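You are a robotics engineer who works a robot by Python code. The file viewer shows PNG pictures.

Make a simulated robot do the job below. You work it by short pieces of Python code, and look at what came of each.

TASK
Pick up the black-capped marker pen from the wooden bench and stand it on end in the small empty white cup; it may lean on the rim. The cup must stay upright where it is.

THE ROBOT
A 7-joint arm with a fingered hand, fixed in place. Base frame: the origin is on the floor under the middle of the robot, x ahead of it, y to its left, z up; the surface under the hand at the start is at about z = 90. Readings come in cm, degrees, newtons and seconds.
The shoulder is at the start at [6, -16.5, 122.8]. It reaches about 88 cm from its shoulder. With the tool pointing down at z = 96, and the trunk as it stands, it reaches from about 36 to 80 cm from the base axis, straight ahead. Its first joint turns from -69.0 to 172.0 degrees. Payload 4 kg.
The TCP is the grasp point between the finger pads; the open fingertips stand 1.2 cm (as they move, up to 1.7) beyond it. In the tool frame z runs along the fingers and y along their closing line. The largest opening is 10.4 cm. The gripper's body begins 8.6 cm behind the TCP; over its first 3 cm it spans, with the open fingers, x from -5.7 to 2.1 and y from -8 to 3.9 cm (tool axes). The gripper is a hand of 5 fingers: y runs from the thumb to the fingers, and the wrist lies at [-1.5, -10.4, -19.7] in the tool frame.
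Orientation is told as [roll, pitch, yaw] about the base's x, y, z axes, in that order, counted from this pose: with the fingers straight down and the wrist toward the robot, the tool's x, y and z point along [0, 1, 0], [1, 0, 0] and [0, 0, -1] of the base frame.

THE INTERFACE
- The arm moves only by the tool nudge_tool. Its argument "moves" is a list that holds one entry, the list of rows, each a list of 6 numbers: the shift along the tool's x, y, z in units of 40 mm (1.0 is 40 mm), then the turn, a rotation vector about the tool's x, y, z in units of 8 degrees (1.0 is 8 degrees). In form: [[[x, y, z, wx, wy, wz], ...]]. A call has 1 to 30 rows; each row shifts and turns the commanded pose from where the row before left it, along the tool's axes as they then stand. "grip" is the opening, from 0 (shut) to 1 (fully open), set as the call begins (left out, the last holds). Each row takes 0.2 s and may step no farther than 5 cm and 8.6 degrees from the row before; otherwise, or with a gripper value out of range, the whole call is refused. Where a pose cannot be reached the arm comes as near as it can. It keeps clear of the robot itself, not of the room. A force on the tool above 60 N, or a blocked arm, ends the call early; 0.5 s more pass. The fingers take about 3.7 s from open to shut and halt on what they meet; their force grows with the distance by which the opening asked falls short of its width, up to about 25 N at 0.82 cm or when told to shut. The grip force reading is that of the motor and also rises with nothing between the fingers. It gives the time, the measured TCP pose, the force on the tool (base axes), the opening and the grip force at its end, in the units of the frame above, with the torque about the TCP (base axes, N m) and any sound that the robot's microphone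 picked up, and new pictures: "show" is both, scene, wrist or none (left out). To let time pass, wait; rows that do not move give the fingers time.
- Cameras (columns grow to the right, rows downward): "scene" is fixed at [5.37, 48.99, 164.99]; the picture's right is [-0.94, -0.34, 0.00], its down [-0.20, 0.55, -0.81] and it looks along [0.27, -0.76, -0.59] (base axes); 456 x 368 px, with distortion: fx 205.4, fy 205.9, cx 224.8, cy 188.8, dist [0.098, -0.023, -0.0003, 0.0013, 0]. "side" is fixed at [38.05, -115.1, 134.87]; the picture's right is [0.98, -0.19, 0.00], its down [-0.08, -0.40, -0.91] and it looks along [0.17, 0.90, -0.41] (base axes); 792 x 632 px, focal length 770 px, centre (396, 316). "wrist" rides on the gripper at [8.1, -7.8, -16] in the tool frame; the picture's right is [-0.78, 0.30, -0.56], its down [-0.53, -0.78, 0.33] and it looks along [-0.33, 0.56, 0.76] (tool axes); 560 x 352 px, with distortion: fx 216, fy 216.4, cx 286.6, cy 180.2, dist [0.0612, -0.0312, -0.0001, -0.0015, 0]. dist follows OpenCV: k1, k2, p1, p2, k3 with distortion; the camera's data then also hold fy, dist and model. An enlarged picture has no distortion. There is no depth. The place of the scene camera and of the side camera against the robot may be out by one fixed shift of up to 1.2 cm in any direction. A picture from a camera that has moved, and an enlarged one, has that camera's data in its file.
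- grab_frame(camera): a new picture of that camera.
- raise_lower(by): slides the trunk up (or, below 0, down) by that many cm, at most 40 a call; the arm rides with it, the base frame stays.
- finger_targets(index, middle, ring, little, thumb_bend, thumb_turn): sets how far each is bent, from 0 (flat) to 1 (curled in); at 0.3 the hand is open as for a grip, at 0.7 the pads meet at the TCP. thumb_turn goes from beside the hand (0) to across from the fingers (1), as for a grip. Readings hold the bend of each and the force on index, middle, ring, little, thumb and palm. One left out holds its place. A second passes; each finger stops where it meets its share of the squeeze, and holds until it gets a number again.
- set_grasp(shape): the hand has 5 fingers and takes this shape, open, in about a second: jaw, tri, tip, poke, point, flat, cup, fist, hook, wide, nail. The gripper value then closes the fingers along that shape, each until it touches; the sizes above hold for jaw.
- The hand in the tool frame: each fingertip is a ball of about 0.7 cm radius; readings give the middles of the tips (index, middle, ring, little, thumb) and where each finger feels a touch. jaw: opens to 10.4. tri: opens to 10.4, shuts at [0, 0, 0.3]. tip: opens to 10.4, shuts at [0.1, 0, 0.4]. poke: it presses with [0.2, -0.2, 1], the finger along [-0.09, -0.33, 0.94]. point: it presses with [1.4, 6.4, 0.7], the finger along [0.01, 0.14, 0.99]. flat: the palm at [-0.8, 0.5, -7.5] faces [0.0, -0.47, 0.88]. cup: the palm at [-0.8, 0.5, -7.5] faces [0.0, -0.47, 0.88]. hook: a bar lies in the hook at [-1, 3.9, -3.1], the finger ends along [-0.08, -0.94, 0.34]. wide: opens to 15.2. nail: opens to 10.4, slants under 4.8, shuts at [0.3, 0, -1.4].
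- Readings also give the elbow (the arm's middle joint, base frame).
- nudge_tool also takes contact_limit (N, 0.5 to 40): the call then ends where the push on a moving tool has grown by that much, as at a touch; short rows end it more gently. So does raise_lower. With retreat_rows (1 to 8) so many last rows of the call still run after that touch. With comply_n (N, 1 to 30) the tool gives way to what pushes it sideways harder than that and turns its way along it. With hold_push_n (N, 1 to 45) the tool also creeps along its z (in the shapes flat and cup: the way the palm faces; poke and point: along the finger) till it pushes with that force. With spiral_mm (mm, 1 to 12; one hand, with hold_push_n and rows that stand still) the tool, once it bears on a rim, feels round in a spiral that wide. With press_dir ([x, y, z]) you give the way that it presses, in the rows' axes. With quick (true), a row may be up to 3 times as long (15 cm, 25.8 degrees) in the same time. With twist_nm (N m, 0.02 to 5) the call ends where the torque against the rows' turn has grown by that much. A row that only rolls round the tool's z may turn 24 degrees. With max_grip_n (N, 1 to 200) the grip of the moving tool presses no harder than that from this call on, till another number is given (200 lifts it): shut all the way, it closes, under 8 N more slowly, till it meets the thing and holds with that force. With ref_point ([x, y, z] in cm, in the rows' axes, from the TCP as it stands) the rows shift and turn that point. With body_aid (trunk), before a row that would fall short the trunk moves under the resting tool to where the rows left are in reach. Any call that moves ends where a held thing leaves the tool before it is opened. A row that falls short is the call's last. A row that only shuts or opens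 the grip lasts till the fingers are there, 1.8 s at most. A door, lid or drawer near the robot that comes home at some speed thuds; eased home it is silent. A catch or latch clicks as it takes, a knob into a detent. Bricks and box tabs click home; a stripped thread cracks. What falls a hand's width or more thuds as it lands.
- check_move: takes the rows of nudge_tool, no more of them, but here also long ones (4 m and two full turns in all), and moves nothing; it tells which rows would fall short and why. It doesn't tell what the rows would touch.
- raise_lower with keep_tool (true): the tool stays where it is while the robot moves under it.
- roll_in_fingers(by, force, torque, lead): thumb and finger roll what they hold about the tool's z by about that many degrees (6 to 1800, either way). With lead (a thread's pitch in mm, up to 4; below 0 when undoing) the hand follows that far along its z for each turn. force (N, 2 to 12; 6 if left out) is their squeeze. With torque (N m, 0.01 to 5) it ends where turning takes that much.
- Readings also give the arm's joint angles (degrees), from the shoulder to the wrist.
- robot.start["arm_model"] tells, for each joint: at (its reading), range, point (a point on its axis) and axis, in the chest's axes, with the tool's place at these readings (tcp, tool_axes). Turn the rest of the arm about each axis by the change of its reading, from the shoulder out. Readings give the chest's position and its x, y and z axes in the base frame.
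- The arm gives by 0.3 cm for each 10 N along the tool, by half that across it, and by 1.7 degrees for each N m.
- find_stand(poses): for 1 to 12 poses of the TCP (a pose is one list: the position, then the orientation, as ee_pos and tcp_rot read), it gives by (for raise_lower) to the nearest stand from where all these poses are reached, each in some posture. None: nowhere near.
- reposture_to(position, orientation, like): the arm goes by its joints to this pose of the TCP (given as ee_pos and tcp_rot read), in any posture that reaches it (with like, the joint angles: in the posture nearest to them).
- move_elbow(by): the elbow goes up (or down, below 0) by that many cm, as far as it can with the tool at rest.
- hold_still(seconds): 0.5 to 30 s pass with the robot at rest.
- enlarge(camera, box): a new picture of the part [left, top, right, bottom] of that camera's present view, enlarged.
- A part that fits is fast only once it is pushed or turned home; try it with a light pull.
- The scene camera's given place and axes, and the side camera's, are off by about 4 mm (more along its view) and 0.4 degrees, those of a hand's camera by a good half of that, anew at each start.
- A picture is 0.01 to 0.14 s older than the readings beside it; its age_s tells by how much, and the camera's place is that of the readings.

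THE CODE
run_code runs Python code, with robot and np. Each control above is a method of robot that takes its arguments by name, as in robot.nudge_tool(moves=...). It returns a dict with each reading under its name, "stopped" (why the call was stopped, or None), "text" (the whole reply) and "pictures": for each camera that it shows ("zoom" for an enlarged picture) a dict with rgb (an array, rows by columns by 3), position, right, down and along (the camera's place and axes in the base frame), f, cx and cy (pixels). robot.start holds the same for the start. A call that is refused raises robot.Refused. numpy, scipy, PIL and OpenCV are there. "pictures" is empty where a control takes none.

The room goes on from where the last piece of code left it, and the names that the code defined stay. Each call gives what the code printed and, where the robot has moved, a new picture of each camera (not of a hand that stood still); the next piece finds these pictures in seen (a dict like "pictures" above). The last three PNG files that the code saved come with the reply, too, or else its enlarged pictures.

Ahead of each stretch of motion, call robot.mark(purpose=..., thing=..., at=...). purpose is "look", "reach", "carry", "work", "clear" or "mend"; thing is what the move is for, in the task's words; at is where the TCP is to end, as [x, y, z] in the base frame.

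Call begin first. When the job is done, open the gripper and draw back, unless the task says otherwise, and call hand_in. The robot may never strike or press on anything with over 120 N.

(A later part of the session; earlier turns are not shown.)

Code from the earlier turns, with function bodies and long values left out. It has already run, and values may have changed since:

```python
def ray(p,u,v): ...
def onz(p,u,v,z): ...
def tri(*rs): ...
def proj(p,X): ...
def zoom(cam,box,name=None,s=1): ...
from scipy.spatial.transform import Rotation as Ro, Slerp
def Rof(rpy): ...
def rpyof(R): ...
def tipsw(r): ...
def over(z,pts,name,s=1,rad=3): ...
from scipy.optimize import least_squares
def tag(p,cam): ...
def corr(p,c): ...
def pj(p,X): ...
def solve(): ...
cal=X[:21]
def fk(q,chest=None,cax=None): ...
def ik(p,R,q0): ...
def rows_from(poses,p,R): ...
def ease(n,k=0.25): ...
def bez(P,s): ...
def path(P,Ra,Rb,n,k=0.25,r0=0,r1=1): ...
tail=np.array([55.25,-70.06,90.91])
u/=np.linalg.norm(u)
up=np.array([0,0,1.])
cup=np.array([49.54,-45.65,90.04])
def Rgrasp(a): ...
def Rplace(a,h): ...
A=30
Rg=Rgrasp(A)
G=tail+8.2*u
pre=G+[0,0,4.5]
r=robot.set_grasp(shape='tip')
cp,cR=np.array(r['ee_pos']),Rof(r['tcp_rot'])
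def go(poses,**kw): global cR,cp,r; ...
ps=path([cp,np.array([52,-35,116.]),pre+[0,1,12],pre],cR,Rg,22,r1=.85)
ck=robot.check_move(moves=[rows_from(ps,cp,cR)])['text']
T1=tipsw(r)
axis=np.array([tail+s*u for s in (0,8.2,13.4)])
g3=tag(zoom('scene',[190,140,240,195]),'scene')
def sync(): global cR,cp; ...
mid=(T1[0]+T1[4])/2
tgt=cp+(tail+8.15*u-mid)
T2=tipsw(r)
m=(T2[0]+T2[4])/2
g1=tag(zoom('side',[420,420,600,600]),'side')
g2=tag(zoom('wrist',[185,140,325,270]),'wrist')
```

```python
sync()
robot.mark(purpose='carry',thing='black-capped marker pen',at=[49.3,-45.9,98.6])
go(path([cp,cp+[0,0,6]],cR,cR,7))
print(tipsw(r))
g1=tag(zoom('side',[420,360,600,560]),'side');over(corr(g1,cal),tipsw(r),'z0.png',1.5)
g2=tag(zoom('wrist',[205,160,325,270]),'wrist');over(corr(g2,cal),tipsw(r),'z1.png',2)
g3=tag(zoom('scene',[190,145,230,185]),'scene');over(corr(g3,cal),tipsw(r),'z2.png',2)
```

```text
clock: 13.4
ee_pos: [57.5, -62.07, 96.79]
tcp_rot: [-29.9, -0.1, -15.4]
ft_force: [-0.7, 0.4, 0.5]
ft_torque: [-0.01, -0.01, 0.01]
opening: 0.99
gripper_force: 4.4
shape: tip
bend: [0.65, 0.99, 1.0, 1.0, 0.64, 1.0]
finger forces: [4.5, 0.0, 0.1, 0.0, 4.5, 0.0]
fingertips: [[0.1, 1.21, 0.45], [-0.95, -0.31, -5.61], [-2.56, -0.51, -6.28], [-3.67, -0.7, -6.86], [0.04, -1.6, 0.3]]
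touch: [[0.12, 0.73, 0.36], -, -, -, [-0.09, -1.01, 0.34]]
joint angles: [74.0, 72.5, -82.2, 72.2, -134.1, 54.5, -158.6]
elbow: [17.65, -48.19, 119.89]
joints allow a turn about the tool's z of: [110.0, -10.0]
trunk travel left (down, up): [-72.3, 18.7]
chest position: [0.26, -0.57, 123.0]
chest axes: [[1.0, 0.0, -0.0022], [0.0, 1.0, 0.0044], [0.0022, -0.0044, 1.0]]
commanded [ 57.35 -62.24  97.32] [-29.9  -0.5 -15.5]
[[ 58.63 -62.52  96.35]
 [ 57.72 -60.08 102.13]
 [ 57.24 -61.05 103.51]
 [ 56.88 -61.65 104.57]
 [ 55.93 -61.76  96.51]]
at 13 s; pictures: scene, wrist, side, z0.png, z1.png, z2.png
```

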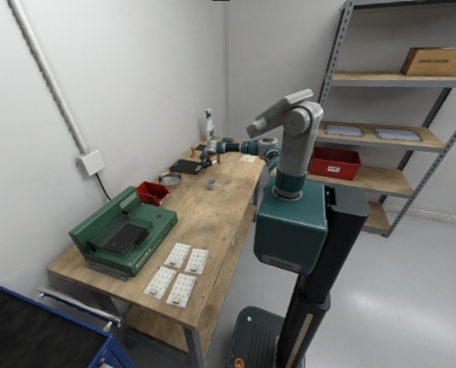

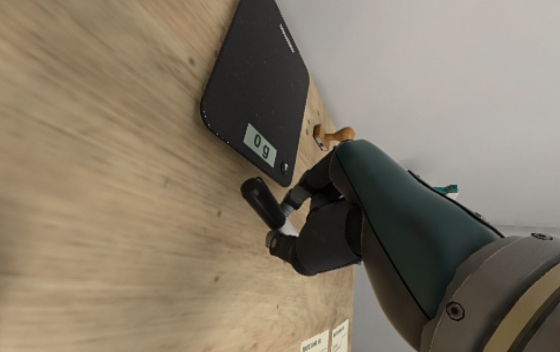

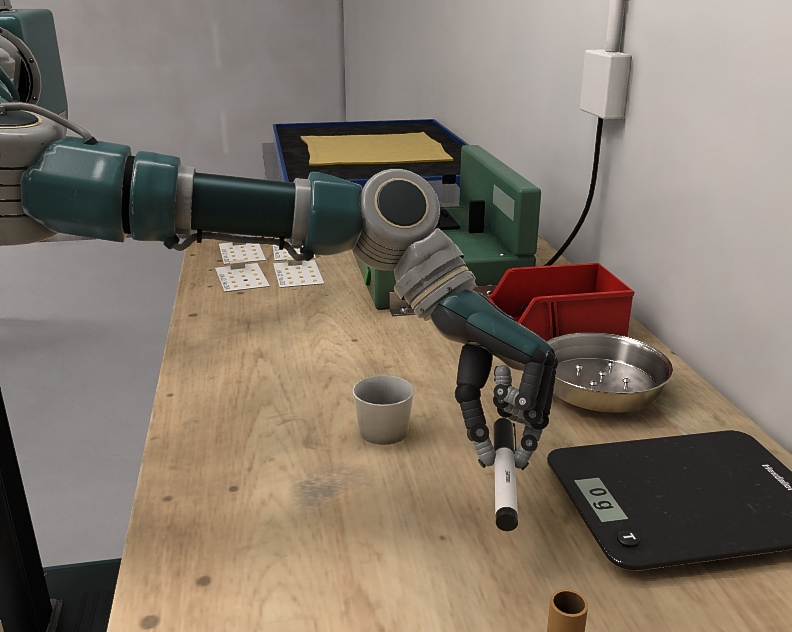

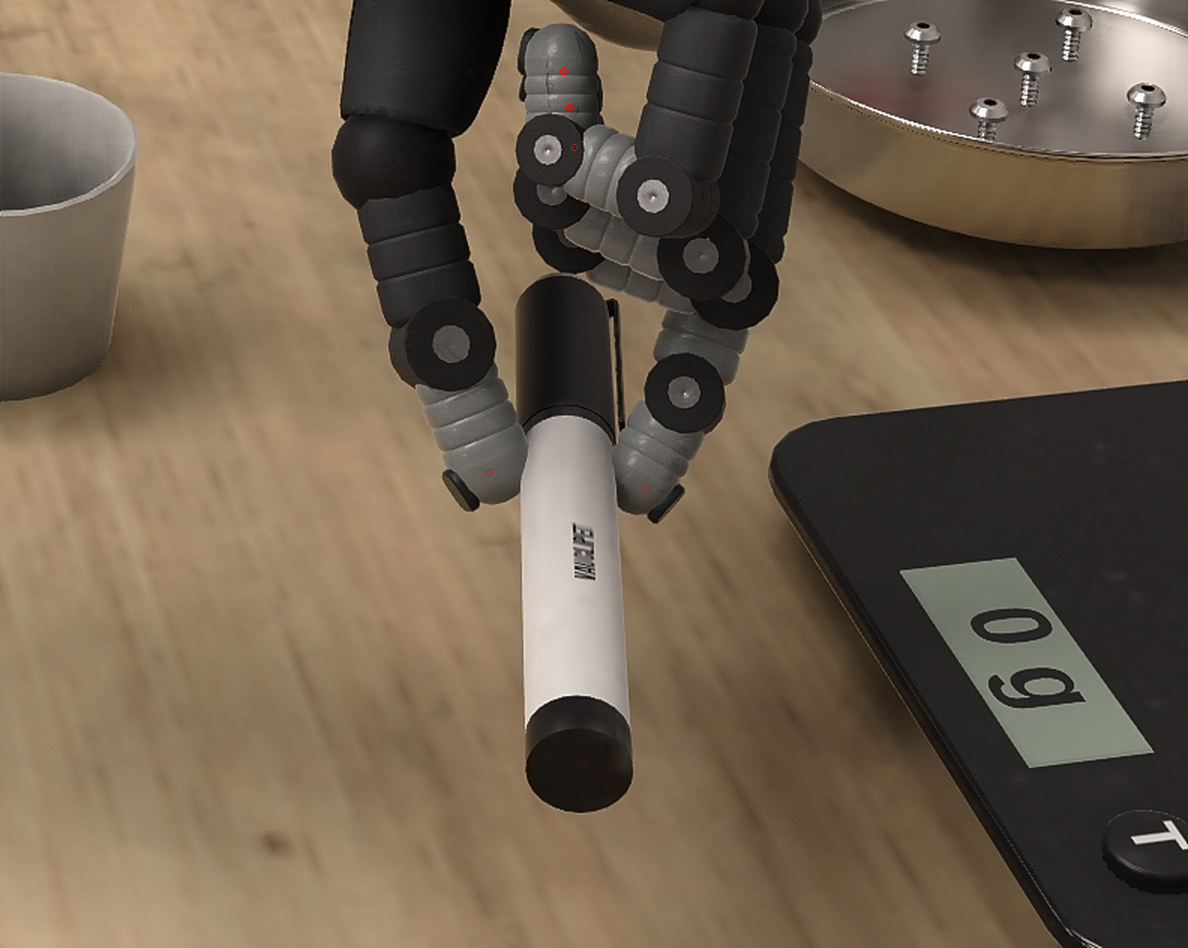

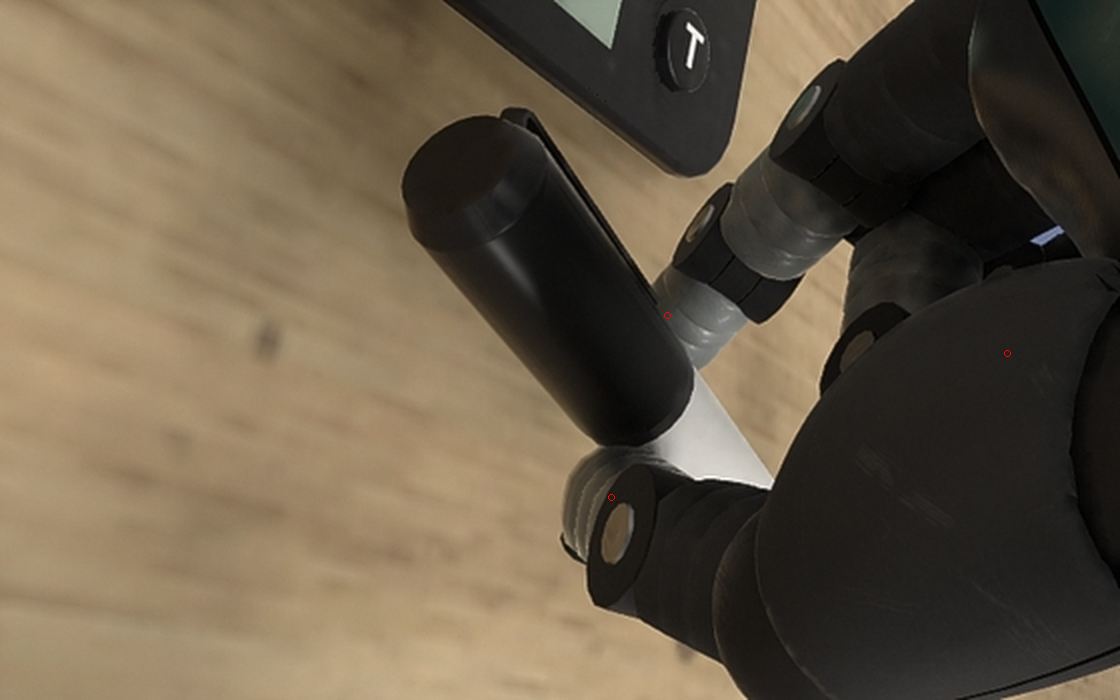

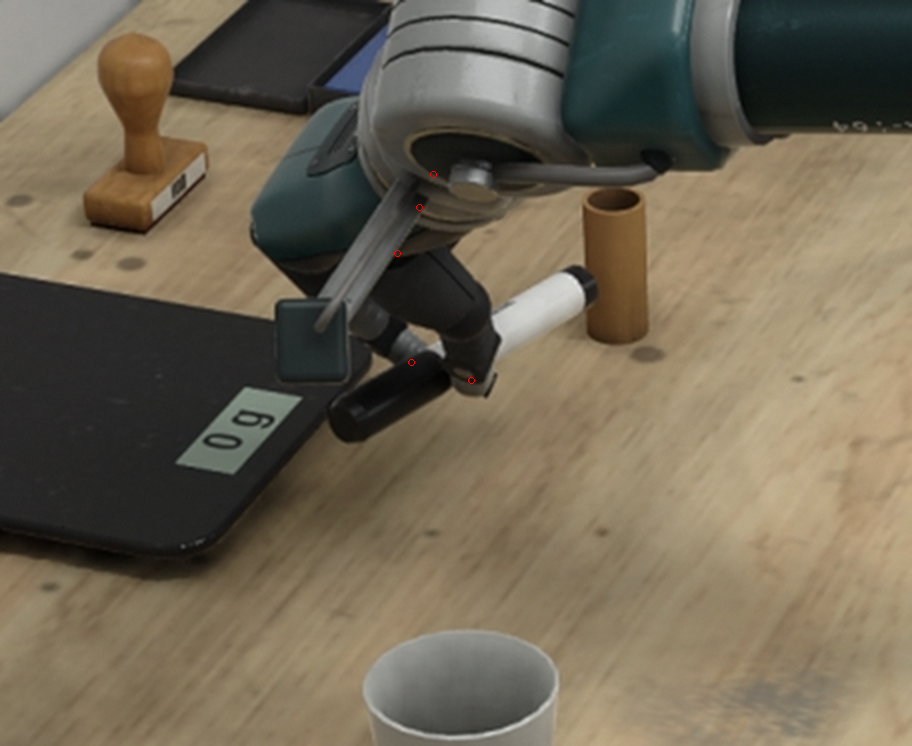

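```python
sync()
tl,e1=tri(ray(corr(g1,cal),579/1.5,769/1.5),ray(corr(g3,cal),580/2,283/2))
ce,e2=tri(ray(corr(g2,cal),463/2,168/2),ray(corr(g3,cal),343/2,424/2),ray(corr(g1,cal),561/1.5,303/1.5))
ax=(ce-tl)/np.linalg.norm(ce-tl);print(tl,ce,e1,e2,np.linalg.norm(ce-tl),ax)
ax_t=cR.T@ax;tl_t=cR.T@(tl-cp);print(ax_t,tl_t)
def upright(R,ax_t):
    a=R@ax_t;w=np.cross(a,up);return Ro.from_rotvec(w/np.linalg.norm(w)*np.arccos(a@up)).as_matrix()@R
qn=np.array(r['joint angles'])
for h in (25,30,35,40,45,50,55):
    Rp=upright(Rplace(30,h),ax_t);above=cup+[0,0,7.0]-Rp@tl_t;down=cup+[0,0,0.2]-Rp@tl_t
    ps2=path([cp,cp+[0,0,7],above+[1,-3,2],above],cR,Rp,18)
    ps3=ps2+path([above,down],Rp,Rp,4)+path([down,down-Rp[:,2]*5,down-Rp[:,2]*7+[0,0,8]],Rp,Rp,5)
    q=qn;Q=[]
    for p,R in ps3: q,e=ik(p,R,q);Q.append(q)
    print(h,above,Q[17],Q[21],np.abs(np.diff([qn]+Q,axis=0)).max())
    print('   ',robot.check_move(moves=[rows_from(ps3,cp,cR)])['text'].split('\n')[0][:200])
print(np.array([p+R@tl_t for p,R in ps2]))
```

```text
[ 54.98 -69.92  96.47] [ 58.74 -56.96  96.82] [np.float64(0.003330895529720125), np.float64(0.0033308955297325906)] [np.float64(0.07294702637252815), np.float64(0.04130206561544738), np.float64(0.051800754733258805)] 13.503510026690774 [0.28 0.96 0.03]
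[ 0.85  0.01 -0.52] [-6.99 -0.35  4.38]
25 [ 49.55 -45.91 105.29] [  92.49  105.9  -108.18  119.45 -164.     31.45  -34.97] [ 133.85  115.33 -147.    114.98 -164.     30.84  -51.94] 16.178946272974514
    every row is in reach
30 [ 49.57 -45.91 105.29] [  92.66  106.6  -107.93  116.73 -158.03   24.07  -43.06] [ 127.94  111.85 -144.38  112.23 -164.     23.16  -50.02] 14.036750045510331
    every row is in reach
35 [ 49.59 -45.9  105.29] [  93.96  106.93 -108.54  113.68 -146.05   17.55  -57.21] [ 118.28  107.93 -138.26  109.24 -164.     14.87  -47.38] 16.064537684325742
    every row is in reach
40 [ 49.61 -45.9  105.29] [  88.73  106.23 -104.37  110.33 -127.1    11.1   -76.74] [ 115.59  106.68 -136.06  105.95 -146.59    8.01  -65.34] 19.854806274991248
    every row is in reach
45 [ 49.63 -45.89 105.29] [  75.32  104.98  -94.06  106.73  -78.24    5.65 -124.71] [ 106.72  103.66 -129.88  102.43  -68.5     2.34 -142.27] 13.161070162634047
    every row is in reach
50 [ 49.65 -45.88 105.29] [  87.66  104.42 -103.13  102.87  -49.23   12.65 -157.69] [ 118.7   105.13 -137.86   98.58  -43.06   10.91 -172.  ] 12.08602754558433
    every row is in reach
55 [ 49.67 -45.87 105.29] [  92.9   103.31 -106.93   98.79  -37.37   19.33 -172.  ] [ 134.05  108.54 -146.52   94.49  -49.07   21.52 -172.  ] 13.6352659168587
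    every row is in reach
[[ 54.94 -69.89  96.62]
 [ 54.84 -69.75  96.87]
 [ 54.65 -69.37  97.2 ]
 [ 54.32 -68.58  97.56]
 [ 53.87 -67.41  97.88]
 [ 53.36 -65.95  98.12]
 [ 52.81 -64.24  98.29]
 [ 52.23 -62.34  98.39]
 [ 51.66 -60.29  98.43]
 [ 51.11 -58.15  98.42]
 [ 50.6  -55.97  98.34]
 [ 50.17 -53.79  98.22]
 [ 49.82 -51.67  98.04]
 [ 49.57 -49.67  97.81]
 [ 49.46 -47.95  97.55]
 [ 49.46 -46.76  97.32]
 [ 49.5  -46.02  97.14]
 [ 49.54 -45.65  97.04]]
at 13 s; pictures: scene, wrist, side
```

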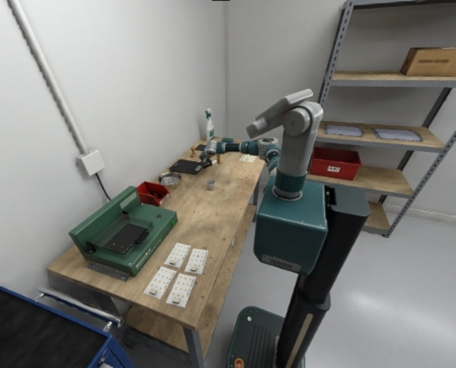

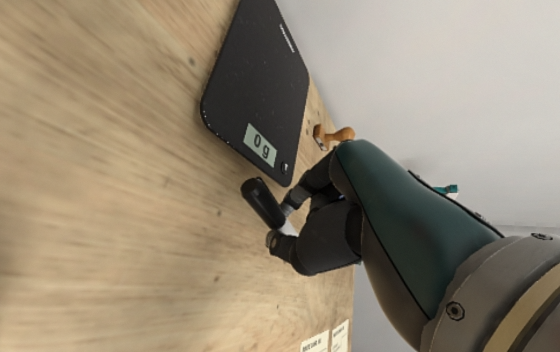

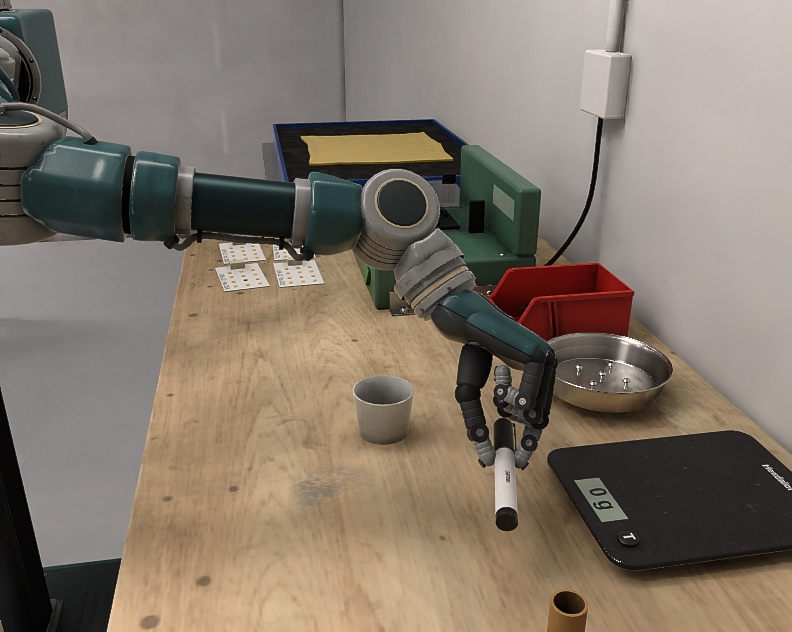

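```python
cp=np.array([57.40,-62.11,96.86]);cR=Rg.copy()
Rp=upright(Rplace(30,35),ax_t);above=cup+[0,0,6.7]-Rp@tl_t;down=cup+[0,0,0.2]-Rp@tl_t
robot.mark(purpose='carry',thing='black-capped marker pen',at=[float(v) for v in down])
go(path([cp,cp+[0,0,7],above+[1,-3,2.5],above],cR,Rp,20))
print(tipsw(r))
def model():
    p,R=np.array(r['ee_pos']),Rof(r['tcp_rot']);return np.array([p+R@(tl_t+s*ax_t) for s in (0,8.2,13.5)])
rim=np.array([cup+[3.19*np.cos(t),3.19*np.sin(t),5.02] for t in np.arange(8)*np.pi/4])
g1=tag(zoom('side',[300,230,470,450]),'side');over(corr(g1,cal),np.r_[tipsw(r),model(),rim],'z0.png',1.5)
g2=tag(zoom('wrist',[205,160,345,300]),'wrist');over(corr(g2,cal),np.r_[tipsw(r),model(),rim],'z1.png',2)
g3=tag(zoom('scene',[190,150,232,194]),'scene');over(corr(g3,cal),np.r_[tipsw(r),model(),rim],'z2.png',2)
```

```text
clock: 18.3
ee_pos: [49.61, -45.78, 105.03]
tcp_rot: [58.5, -0.7, -55.0]
ft_force: [0.5, -0.1, 0.7]
ft_torque: [0.01, 0.0, 0.02]
opening: 0.63
gripper_force: 3.9
shape: tip
bend: [0.65, 0.99, 1.0, 1.0, 0.66, 1.0]
finger forces: [4.8, 0.0, 0.0, 0.0, 4.8, 0.0]
fingertips: [[0.17, 1.07, 0.55], [-0.95, -0.31, -5.61], [-2.56, -0.51, -6.28], [-3.67, -0.7, -6.86], [0.0, -1.66, 0.39]]
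touch: [[0.04, 0.61, 0.5], -, -, -, [0.05, -1.03, 0.37]]
joint angles: [92.2, 106.7, -107.3, 114.7, -149.4, 18.3, -53.6]
elbow: [-1.98, -49.51, 122.07]
joints allow a turn about the tool's z of: [330.0, -140.0]
trunk travel left (down, up): [-72.3, 18.7]
chest position: [0.13, -0.59, 122.82]
chest axes: [[1.0, 0.0, -0.0007], [0.0, 1.0, 0.0042], [0.0007, -0.0042, 1.0]]
commanded [ 49.59 -45.9  104.99] [ 58.63  -0.77 -54.99]
[[ 50.68 -46.34 104.9 ]
 [ 45.09 -48.53 107.15]
 [ 43.83 -49.19 106.12]
 [ 42.84 -49.66 105.48]
 [ 48.93 -44.23 104.81]]
at 18 s; pictures: scene, wrist, side, z0.png, z1.png, z2.png
```

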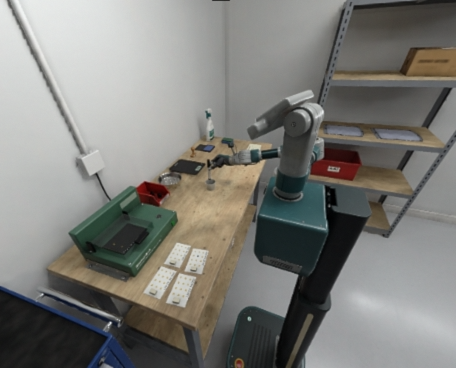

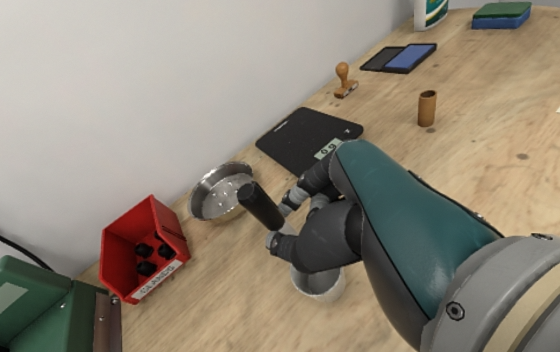

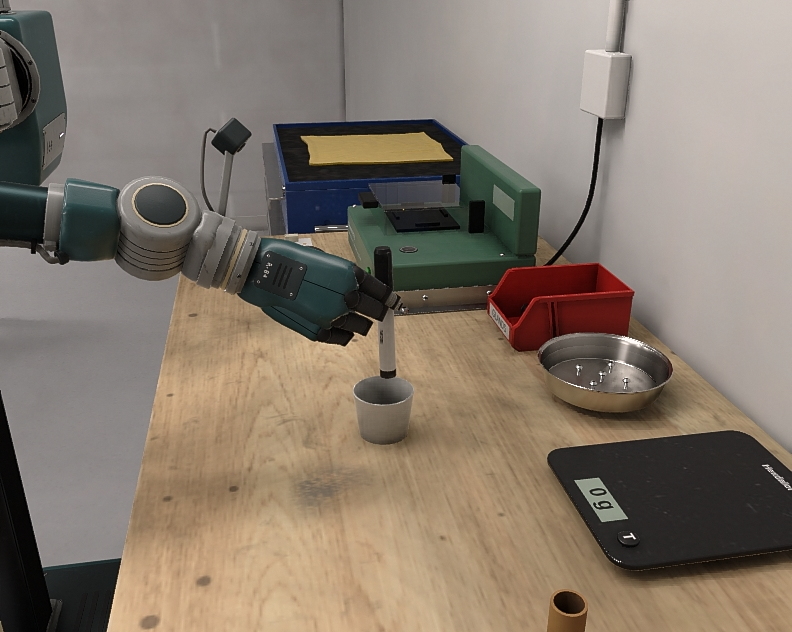

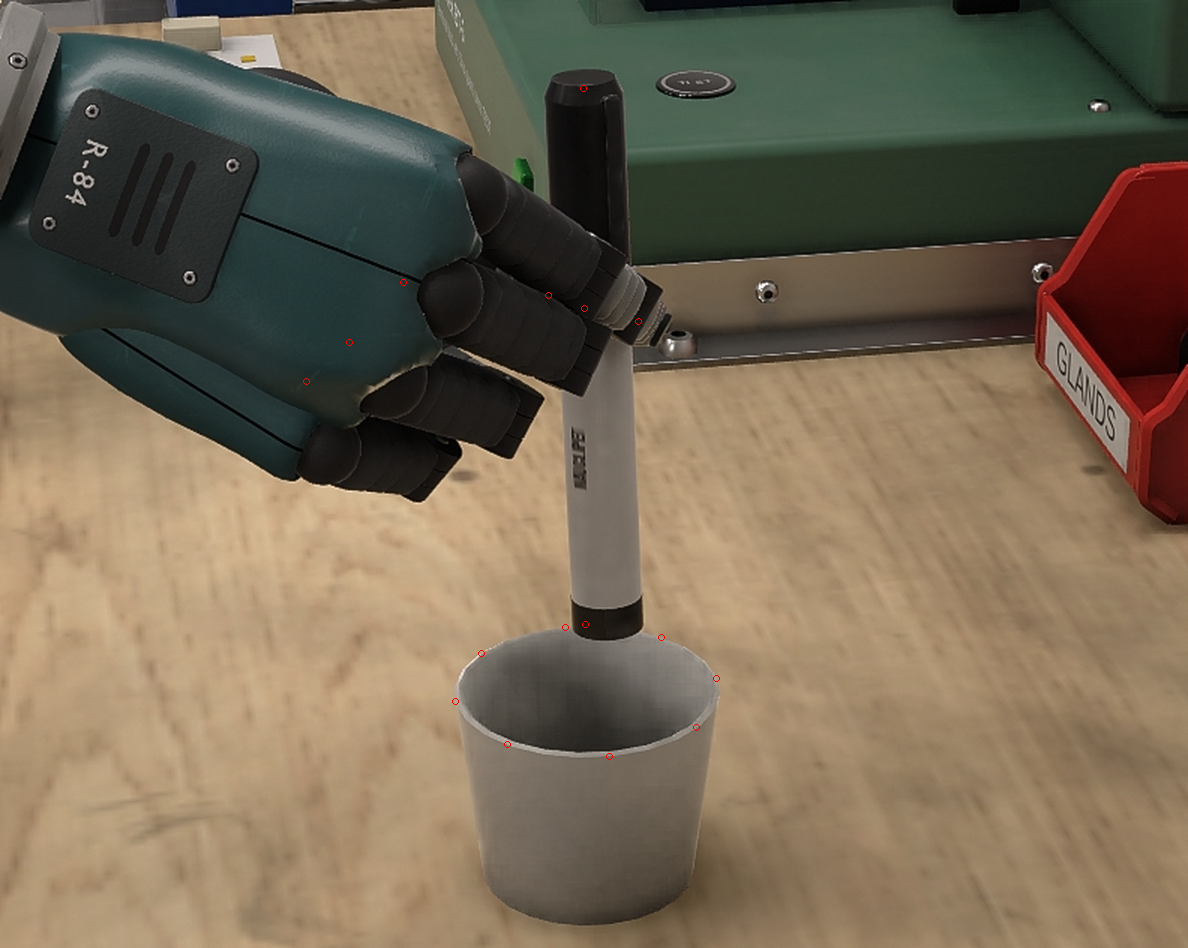

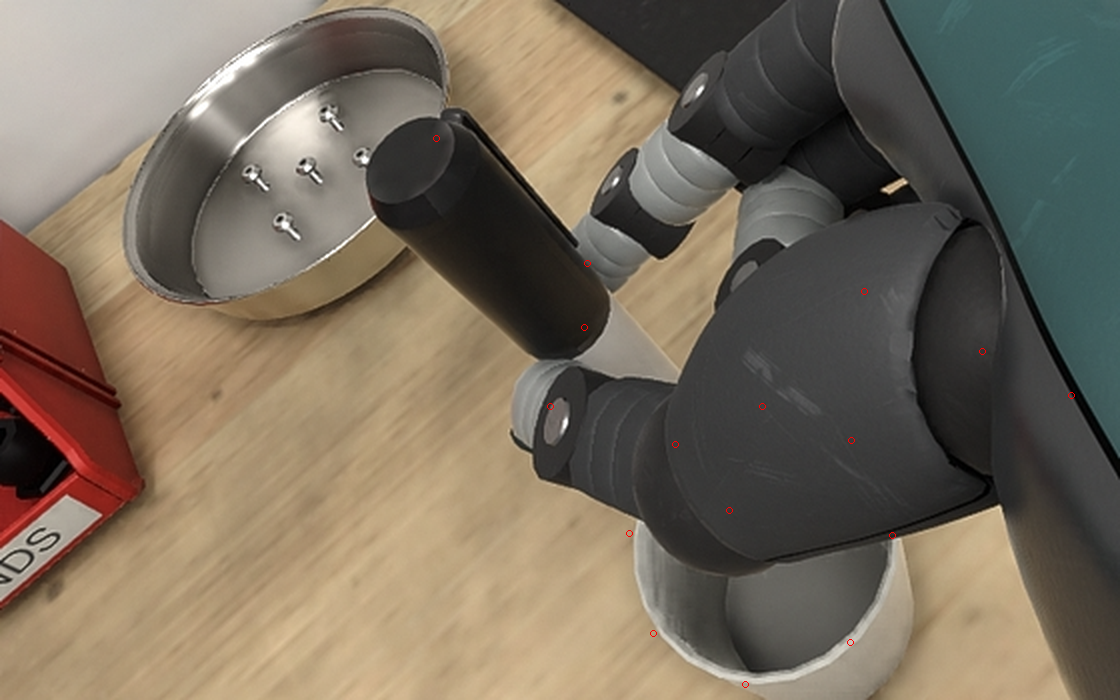

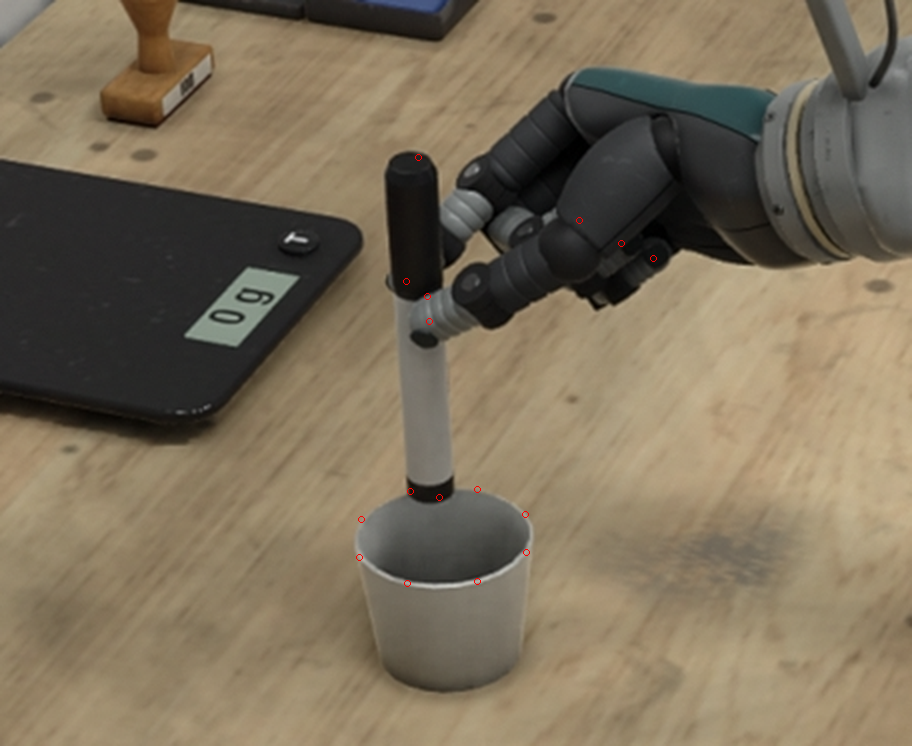

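```python
k1=tag(zoom('side',[355,238,415,298],'z0.png',1),'side')
k2=tag(zoom('side',[358,330,418,390],'z1.png',1),'side')
k3=tag(zoom('wrist',[225,172,315,242],'z2.png',2),'wrist')
tl,e1=tri(ray(corr(g1,cal),608/1.5,624/1.5),ray(corr(g3,cal),430.5/2,490/2))
ce,e2=tri(ray(corr(g2,cal),412/2,161/2),ray(corr(g3,cal),411/2,161/2),ray(corr(g1,cal),583.5/1.5,79/1.5))
ax=(ce-tl)/np.linalg.norm(ce-tl);print(tl,ce,e1,e2,np.linalg.norm(ce-tl),np.degrees(ax[:2]))
```

```text
[ 50.02 -45.76  96.85] [ 49.61 -45.07 110.31] [np.float64(0.029511102320518262), np.float64(0.0295111023205369)] [np.float64(0.0741460807287165), np.float64(0.030194482755869858), np.float64(0.04477736720430575)] 13.48555690274833 [-1.72  2.97]
at 18 s; pictures: z0.png, z1.png, z2.png
```

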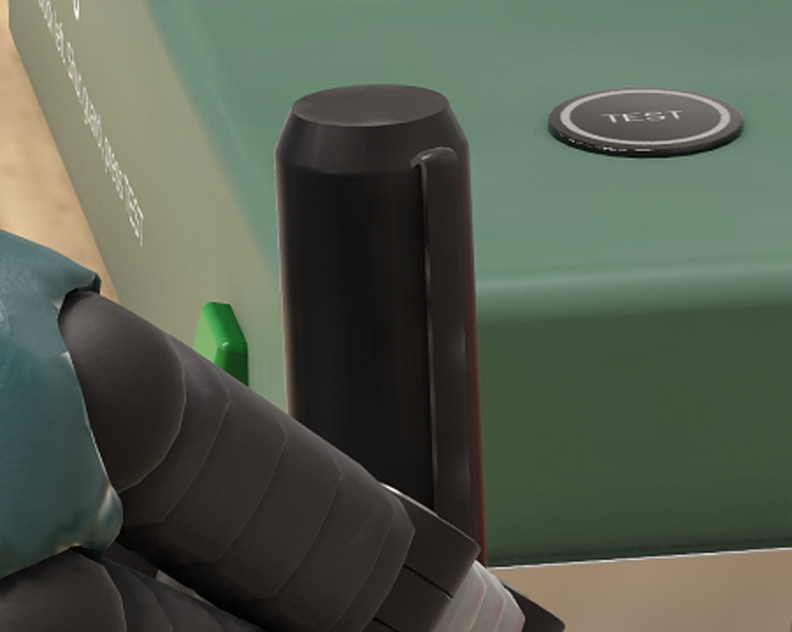

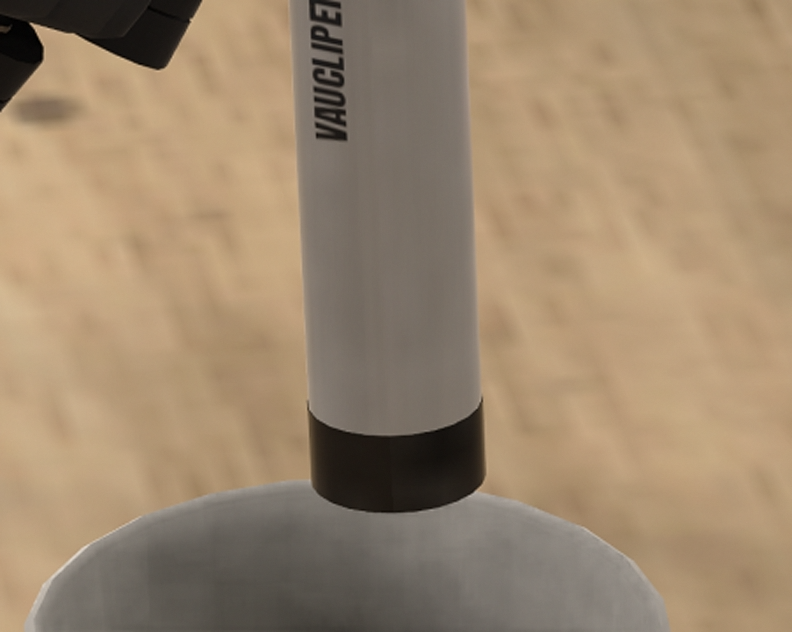

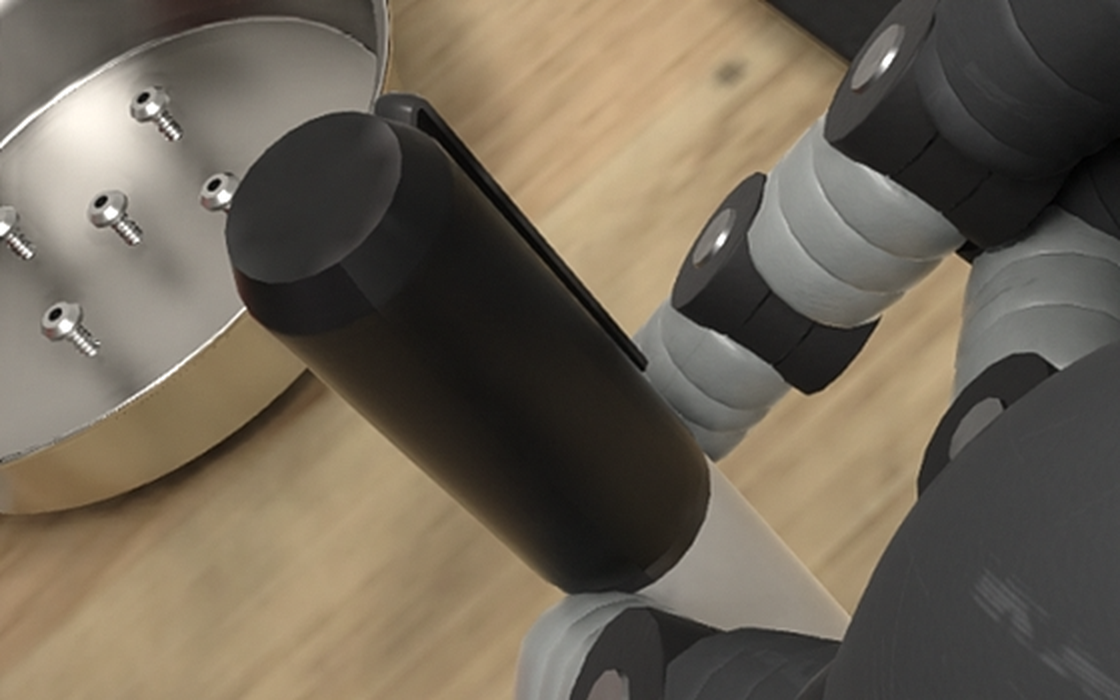

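```python
def fitpen(ends,edges,x0):
    def f(x):
        t=x[:3];a=np.r_[x[3:5],1];a/=np.linalg.norm(a);c=t+x[5]*a;o=[[(x[5]-13.5)/.1],x[6:9]/.08]
        def cc(p):
            q=corr(p,cal)
            if p['cam']=='wrist': q['position']=q['position']+x[6:9]
            return q
        for w,p,uv,s in ends:
            O,d=ray(cc(p),*uv);o.append(np.cross((c if w else t)-O,d)/s)
        for rad,p,uv,s in edges:
            O,d=ray(cc(p),*uv);n=np.cross(d,a);n/=np.linalg.norm(n);o.append([(abs((t-O)@n)-rad)/s])
        return np.concatenate(o)
    s=least_squares(f,np.r_[x0,13.5,0,0,0]);sd=np.sqrt(np.diag(np.linalg.inv(s.jac.T@s.jac)))
    a=np.r_[s.x[3:5],1];a/=np.linalg.norm(a);print('tail',s.x[:3],'tilt',np.degrees(a[:2]),'+-',np.degrees(sd[3:5]),s.x[5:],'res',s.fun[4:]);return s.x[:3],a
tl,ax=fitpen([(0,k2,(398.5,473),.02),(0,g3,(430.5/2,490/2),.04),(1,k1,(371,105),.02),(1,g3,(411/2,161/2),.04),(1,k3,(314/2,197/2),.02)],
 [(.9,k3,(275/2,337/2),.015),(.9,k3,(420/2,467/2),.015),(.9,k3,(552/2,583/2),.015),(.855,k3,(706/2,455/2),.015),(.855,k3,(848/2,615/2),.015),(.9,k1,(275,170),.02),(.9,k1,(470,170),.02),(.855,k2,(307,400),.02),(.855,k2,(483,397),.02),(.855,k2,(289,10),.02),(.855,k2,(467,10),.02)],np.r_[tl,ax[:2]])
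q=corr(g2,cal)
rp=np.array([onz(q,a/2,b/2,95.06)[:2] for a,b in [(638,525),(634,575),(645,615),(680,655),(745,683),(800,679),(850,650),(885,605),(897,560)]])
s=least_squares(lambda x:np.linalg.norm(rp-x[:2],axis=1)-x[2],[49.5,-45.6,3.2]);print('rim',s.x,s.fun)
for zf in (0.1,0.3,0.6,1.0):
    print(zf,[round(np.linalg.norm(onz(q,a/2,b/2,90.04+zf)[:2]-s.x[:2])-(2.44+.12*zf),2) for a,b in [(729,580),(727,605),(735,640),(752,668)]])
```

```text
tail [ 50.03 -45.82  96.87] tilt [-1.64  3.52] +- [0.07 0.12] [13.52  0.01  0.09  0.11] res [ 0.64 -0.1   0.02  1.33  0.84 -0.29  0.23 -0.23 -0.55 -0.53  0.33 -1.
  0.58  0.53  0.71  0.7  -0.23 -2.2  -0.66 -0.17 -0.15 -0.25  0.07 -0.02
 -0.52 -0.09]
rim [ 49.42 -45.73   3.18] [-0.04  0.03  0.05 -0.03 -0.03 -0.    0.    0.02 -0.01]
0.1 [np.float64(-0.02), np.float64(-0.08), np.float64(-0.16), np.float64(-0.19)]
0.3 [np.float64(-0.12), np.float64(-0.16), np.float64(-0.22), np.float64(-0.22)]
0.6 [np.float64(-0.28), np.float64(-0.3), np.float64(-0.3), np.float64(-0.27)]
1.0 [np.float64(-0.48), np.float64(-0.46), np.float64(-0.41), np.float64(-0.31)]
at 18 s; pictures: none, as the robot has not moved
```

```python
pm,Rm=np.array(r['ee_pos']),Rof(r['tcp_rot'])
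ax_t=Rm.T@ax;tl_t=Rm.T@(tl-pm);print(ax_t,tl_t)
cup=np.array([49.52,-45.67,90.04])
Rp=upright(cR,ax_t)
off=pm-cp
low=cup+[0,0,0.9]-Rp@tl_t-off
robot.mark(purpose='carry',thing='black-capped marker pen',at=[float(v) for v in low-[0,0,.6]])
go(path([cp,np.r_[low[:2],cp[2]-3],low],cR,Rp,10,r1=.7),contact_limit=4)
print(tipsw(r),model())
g1=tag(zoom('side',[320,280,450,450]),'side');over(corr(g1,cal),np.r_[model(),rim],'z0.png',1.5)
k3=tag(zoom('wrist',[225,172,315,242]),'wrist');over(corr(k3,cal),np.r_[model()],'z1.png',2)
g3=tag(zoom('scene',[194,160,228,194]),'scene');over(corr(g3,cal),np.r_[model(),rim],'z2.png',2)
```

```text
[ 0.86 -0.05 -0.51] [-6.79  0.18  4.54]
clock: 21.3
ee_pos: [49.39, -46.26, 99.21]
tcp_rot: [59.4, 2.8, -55.0]
ft_force: [0.1, -0.1, -0.9]
ft_torque: [0.05, -0.01, 0.01]
opening: 0.82
gripper_force: 3.6
shape: tip
bend: [0.65, 0.99, 1.0, 1.0, 0.65, 1.0]
finger forces: [4.7, 0.1, 0.0, 0.1, 4.7, 0.0]
fingertips: [[0.07, 1.02, 0.51], [-0.95, -0.31, -5.61], [-2.56, -0.51, -6.28], [-3.67, -0.7, -6.86], [0.0, -1.61, 0.26]]
touch: [[0.02, 0.68, 0.5], -, -, -, [-0.05, -0.93, 0.26]]
joint angles: [108.1, 106.2, -129.1, 109.7, -158.4, 13.7, -46.9]
elbow: [-1.32, -49.83, 119.27]
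joints allow a turn about the tool's z of: [340.0, -20.0]
trunk travel left (down, up): [-72.3, 18.7]
chest position: [0.02, -0.44, 122.88]
chest axes: [[1.0, 0.0, -0.0007], [0.0, 1.0, 0.0043], [0.0007, -0.0043, 1.0]]
commanded [ 49.31 -46.25  99.06] [ 59.17   3.13 -54.98]
[[ 50.36 -46.81  98.96]
 [ 44.92 -49.13 101.26]
 [ 43.63 -49.73 100.23]
 [ 42.63 -50.16  99.58]
 [ 48.65 -44.81  99.16]] [[ 49.63 -45.82  91.06]
 [ 49.58 -45.8   99.26]
 [ 49.55 -45.79 104.56]]
at 21 s; pictures: scene, wrist, side, z0.png, z1.png, z2.png
```

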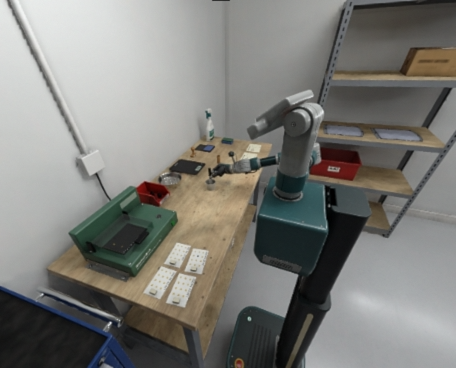

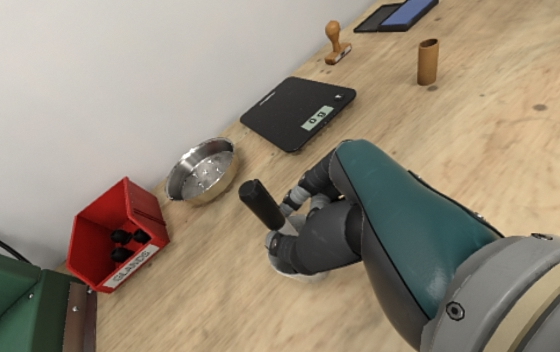

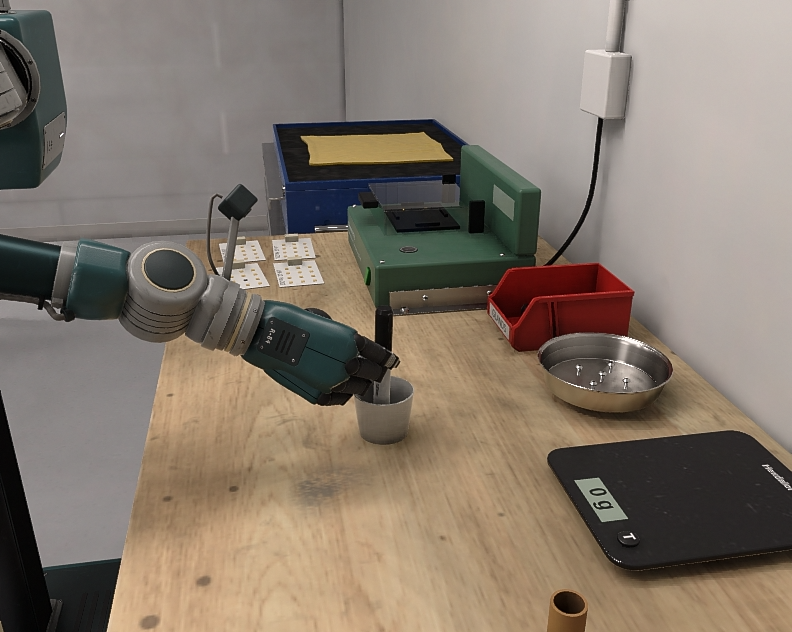

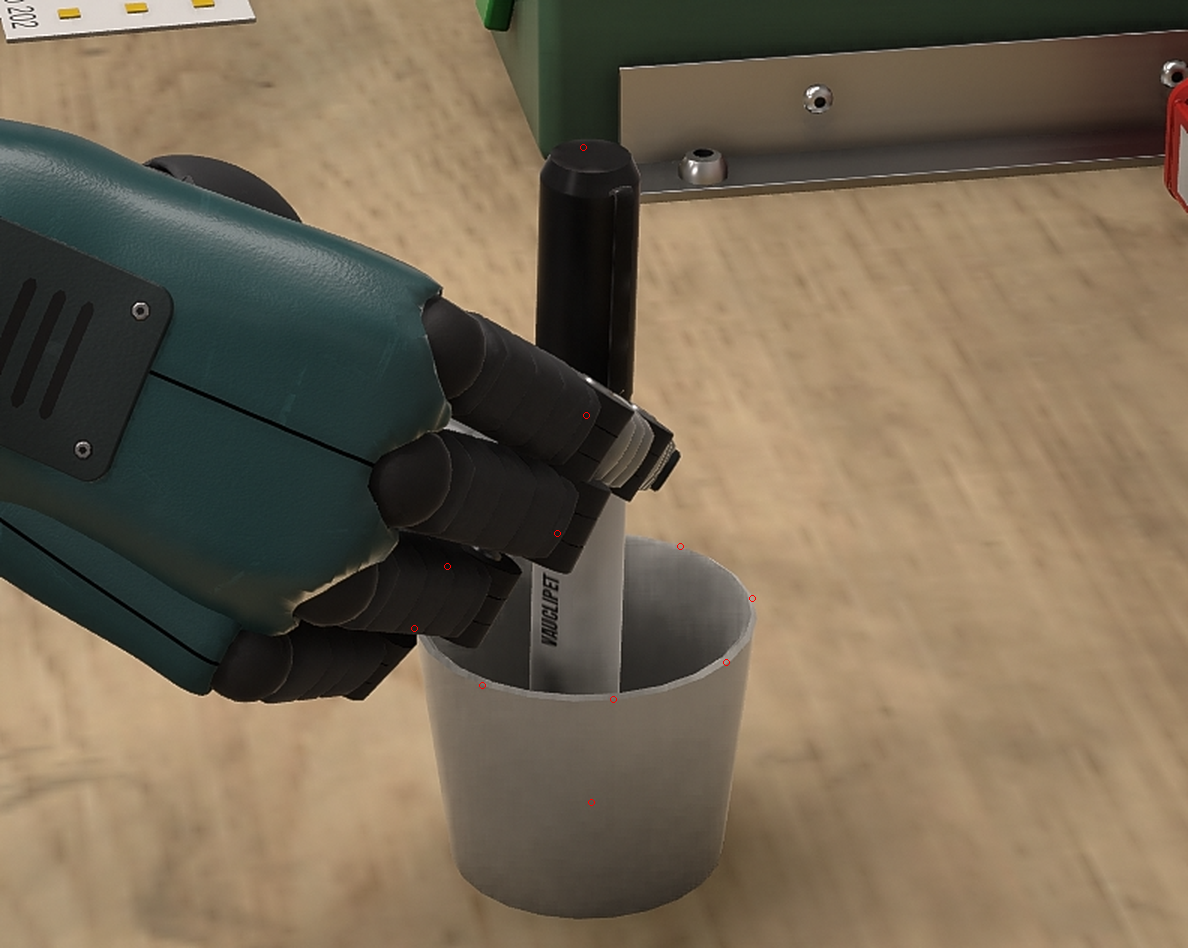

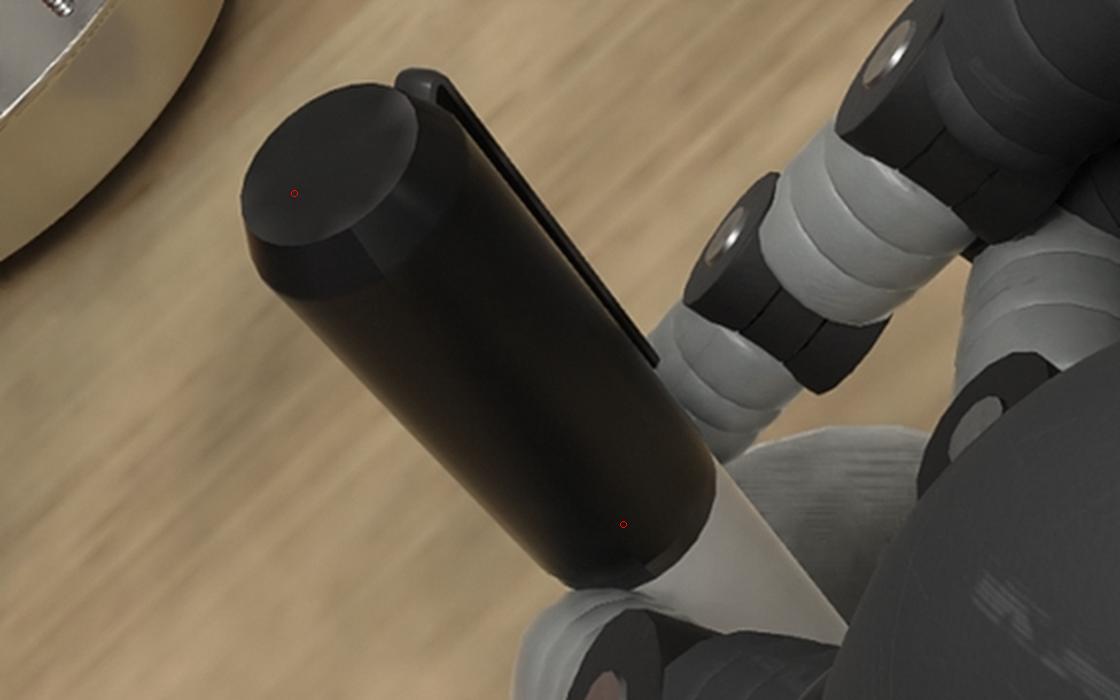

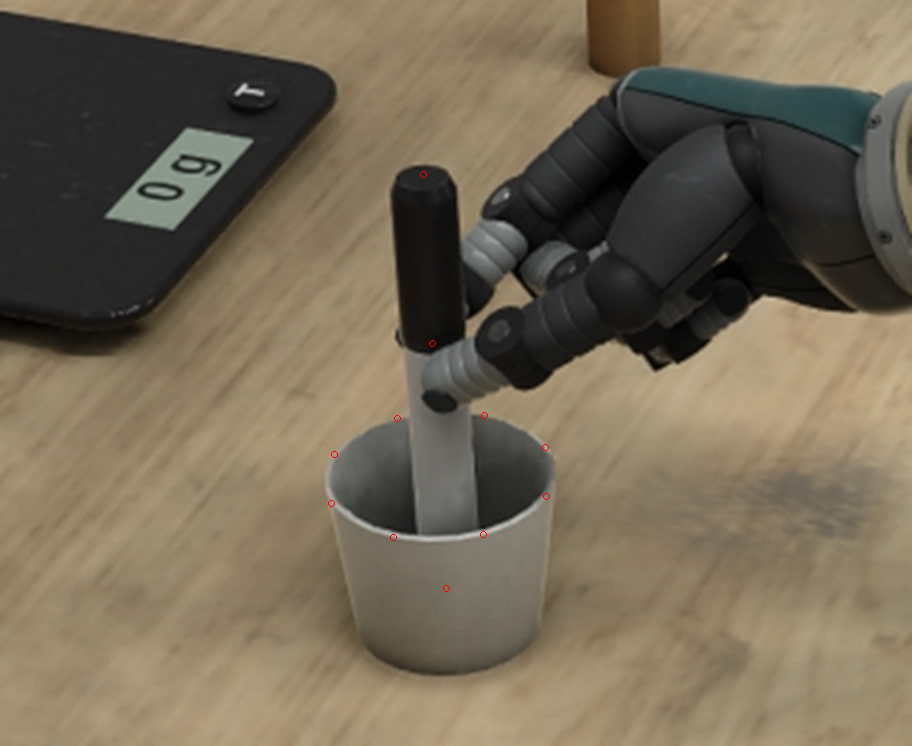

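```python
tl,ax=fitpen([(1,g1,(590/1.5,156/1.5),.02),(1,g3,(423/2,178/2),.04),(1,k3,(330/2,165/2),.02)],
 [(.9,k3,(290/2,306/2),.015),(.9,k3,(420/2,447/2),.015),(.9,k3,(550/2,574/2),.015),(.855,k3,(714/2,457/2),.015),(.855,k3,(846/2,624/2),.015),(.9,g1,(539/1.5,185/1.5),.02),(.9,g1,(640/1.5,180/1.5),.02),(.855,g1,(529/1.5,685/1.5),.02),(.855,g1,(620/1.5,688/1.5),.02),(.855,g1,(532/1.5,570/1.5),.02),(.855,g1,(626/1.5,510/1.5),.02),(.855,g3,(416/2,525/2),.04),(.855,g3,(478/2,525/2),.04)],np.r_[49.4,-45.5,91,0,0])
k4=tag(zoom('wrist',[225,172,315,242],'z1.png',2),'wrist')
print(np.abs(k4['rgb'].astype(float)-k3['rgb']).mean())
```

```text
tail [ 49.29 -45.46  90.94] tilt [ 1.47 -1.89] +- [0.09 0.13] [13.5  -0.05  0.19  0.02] res [ 0.71 -0.09  0.07  1.22  0.69 -0.18  0.13  0.03  0.15 -0.9   1.24 -1.67
 -0.4  -0.35 -0.42 -0.16  0.08 -0.06 -0.14 -0.21  0.2   0.06]
0.9757142857142858
at 21 s; pictures: z1.png
```

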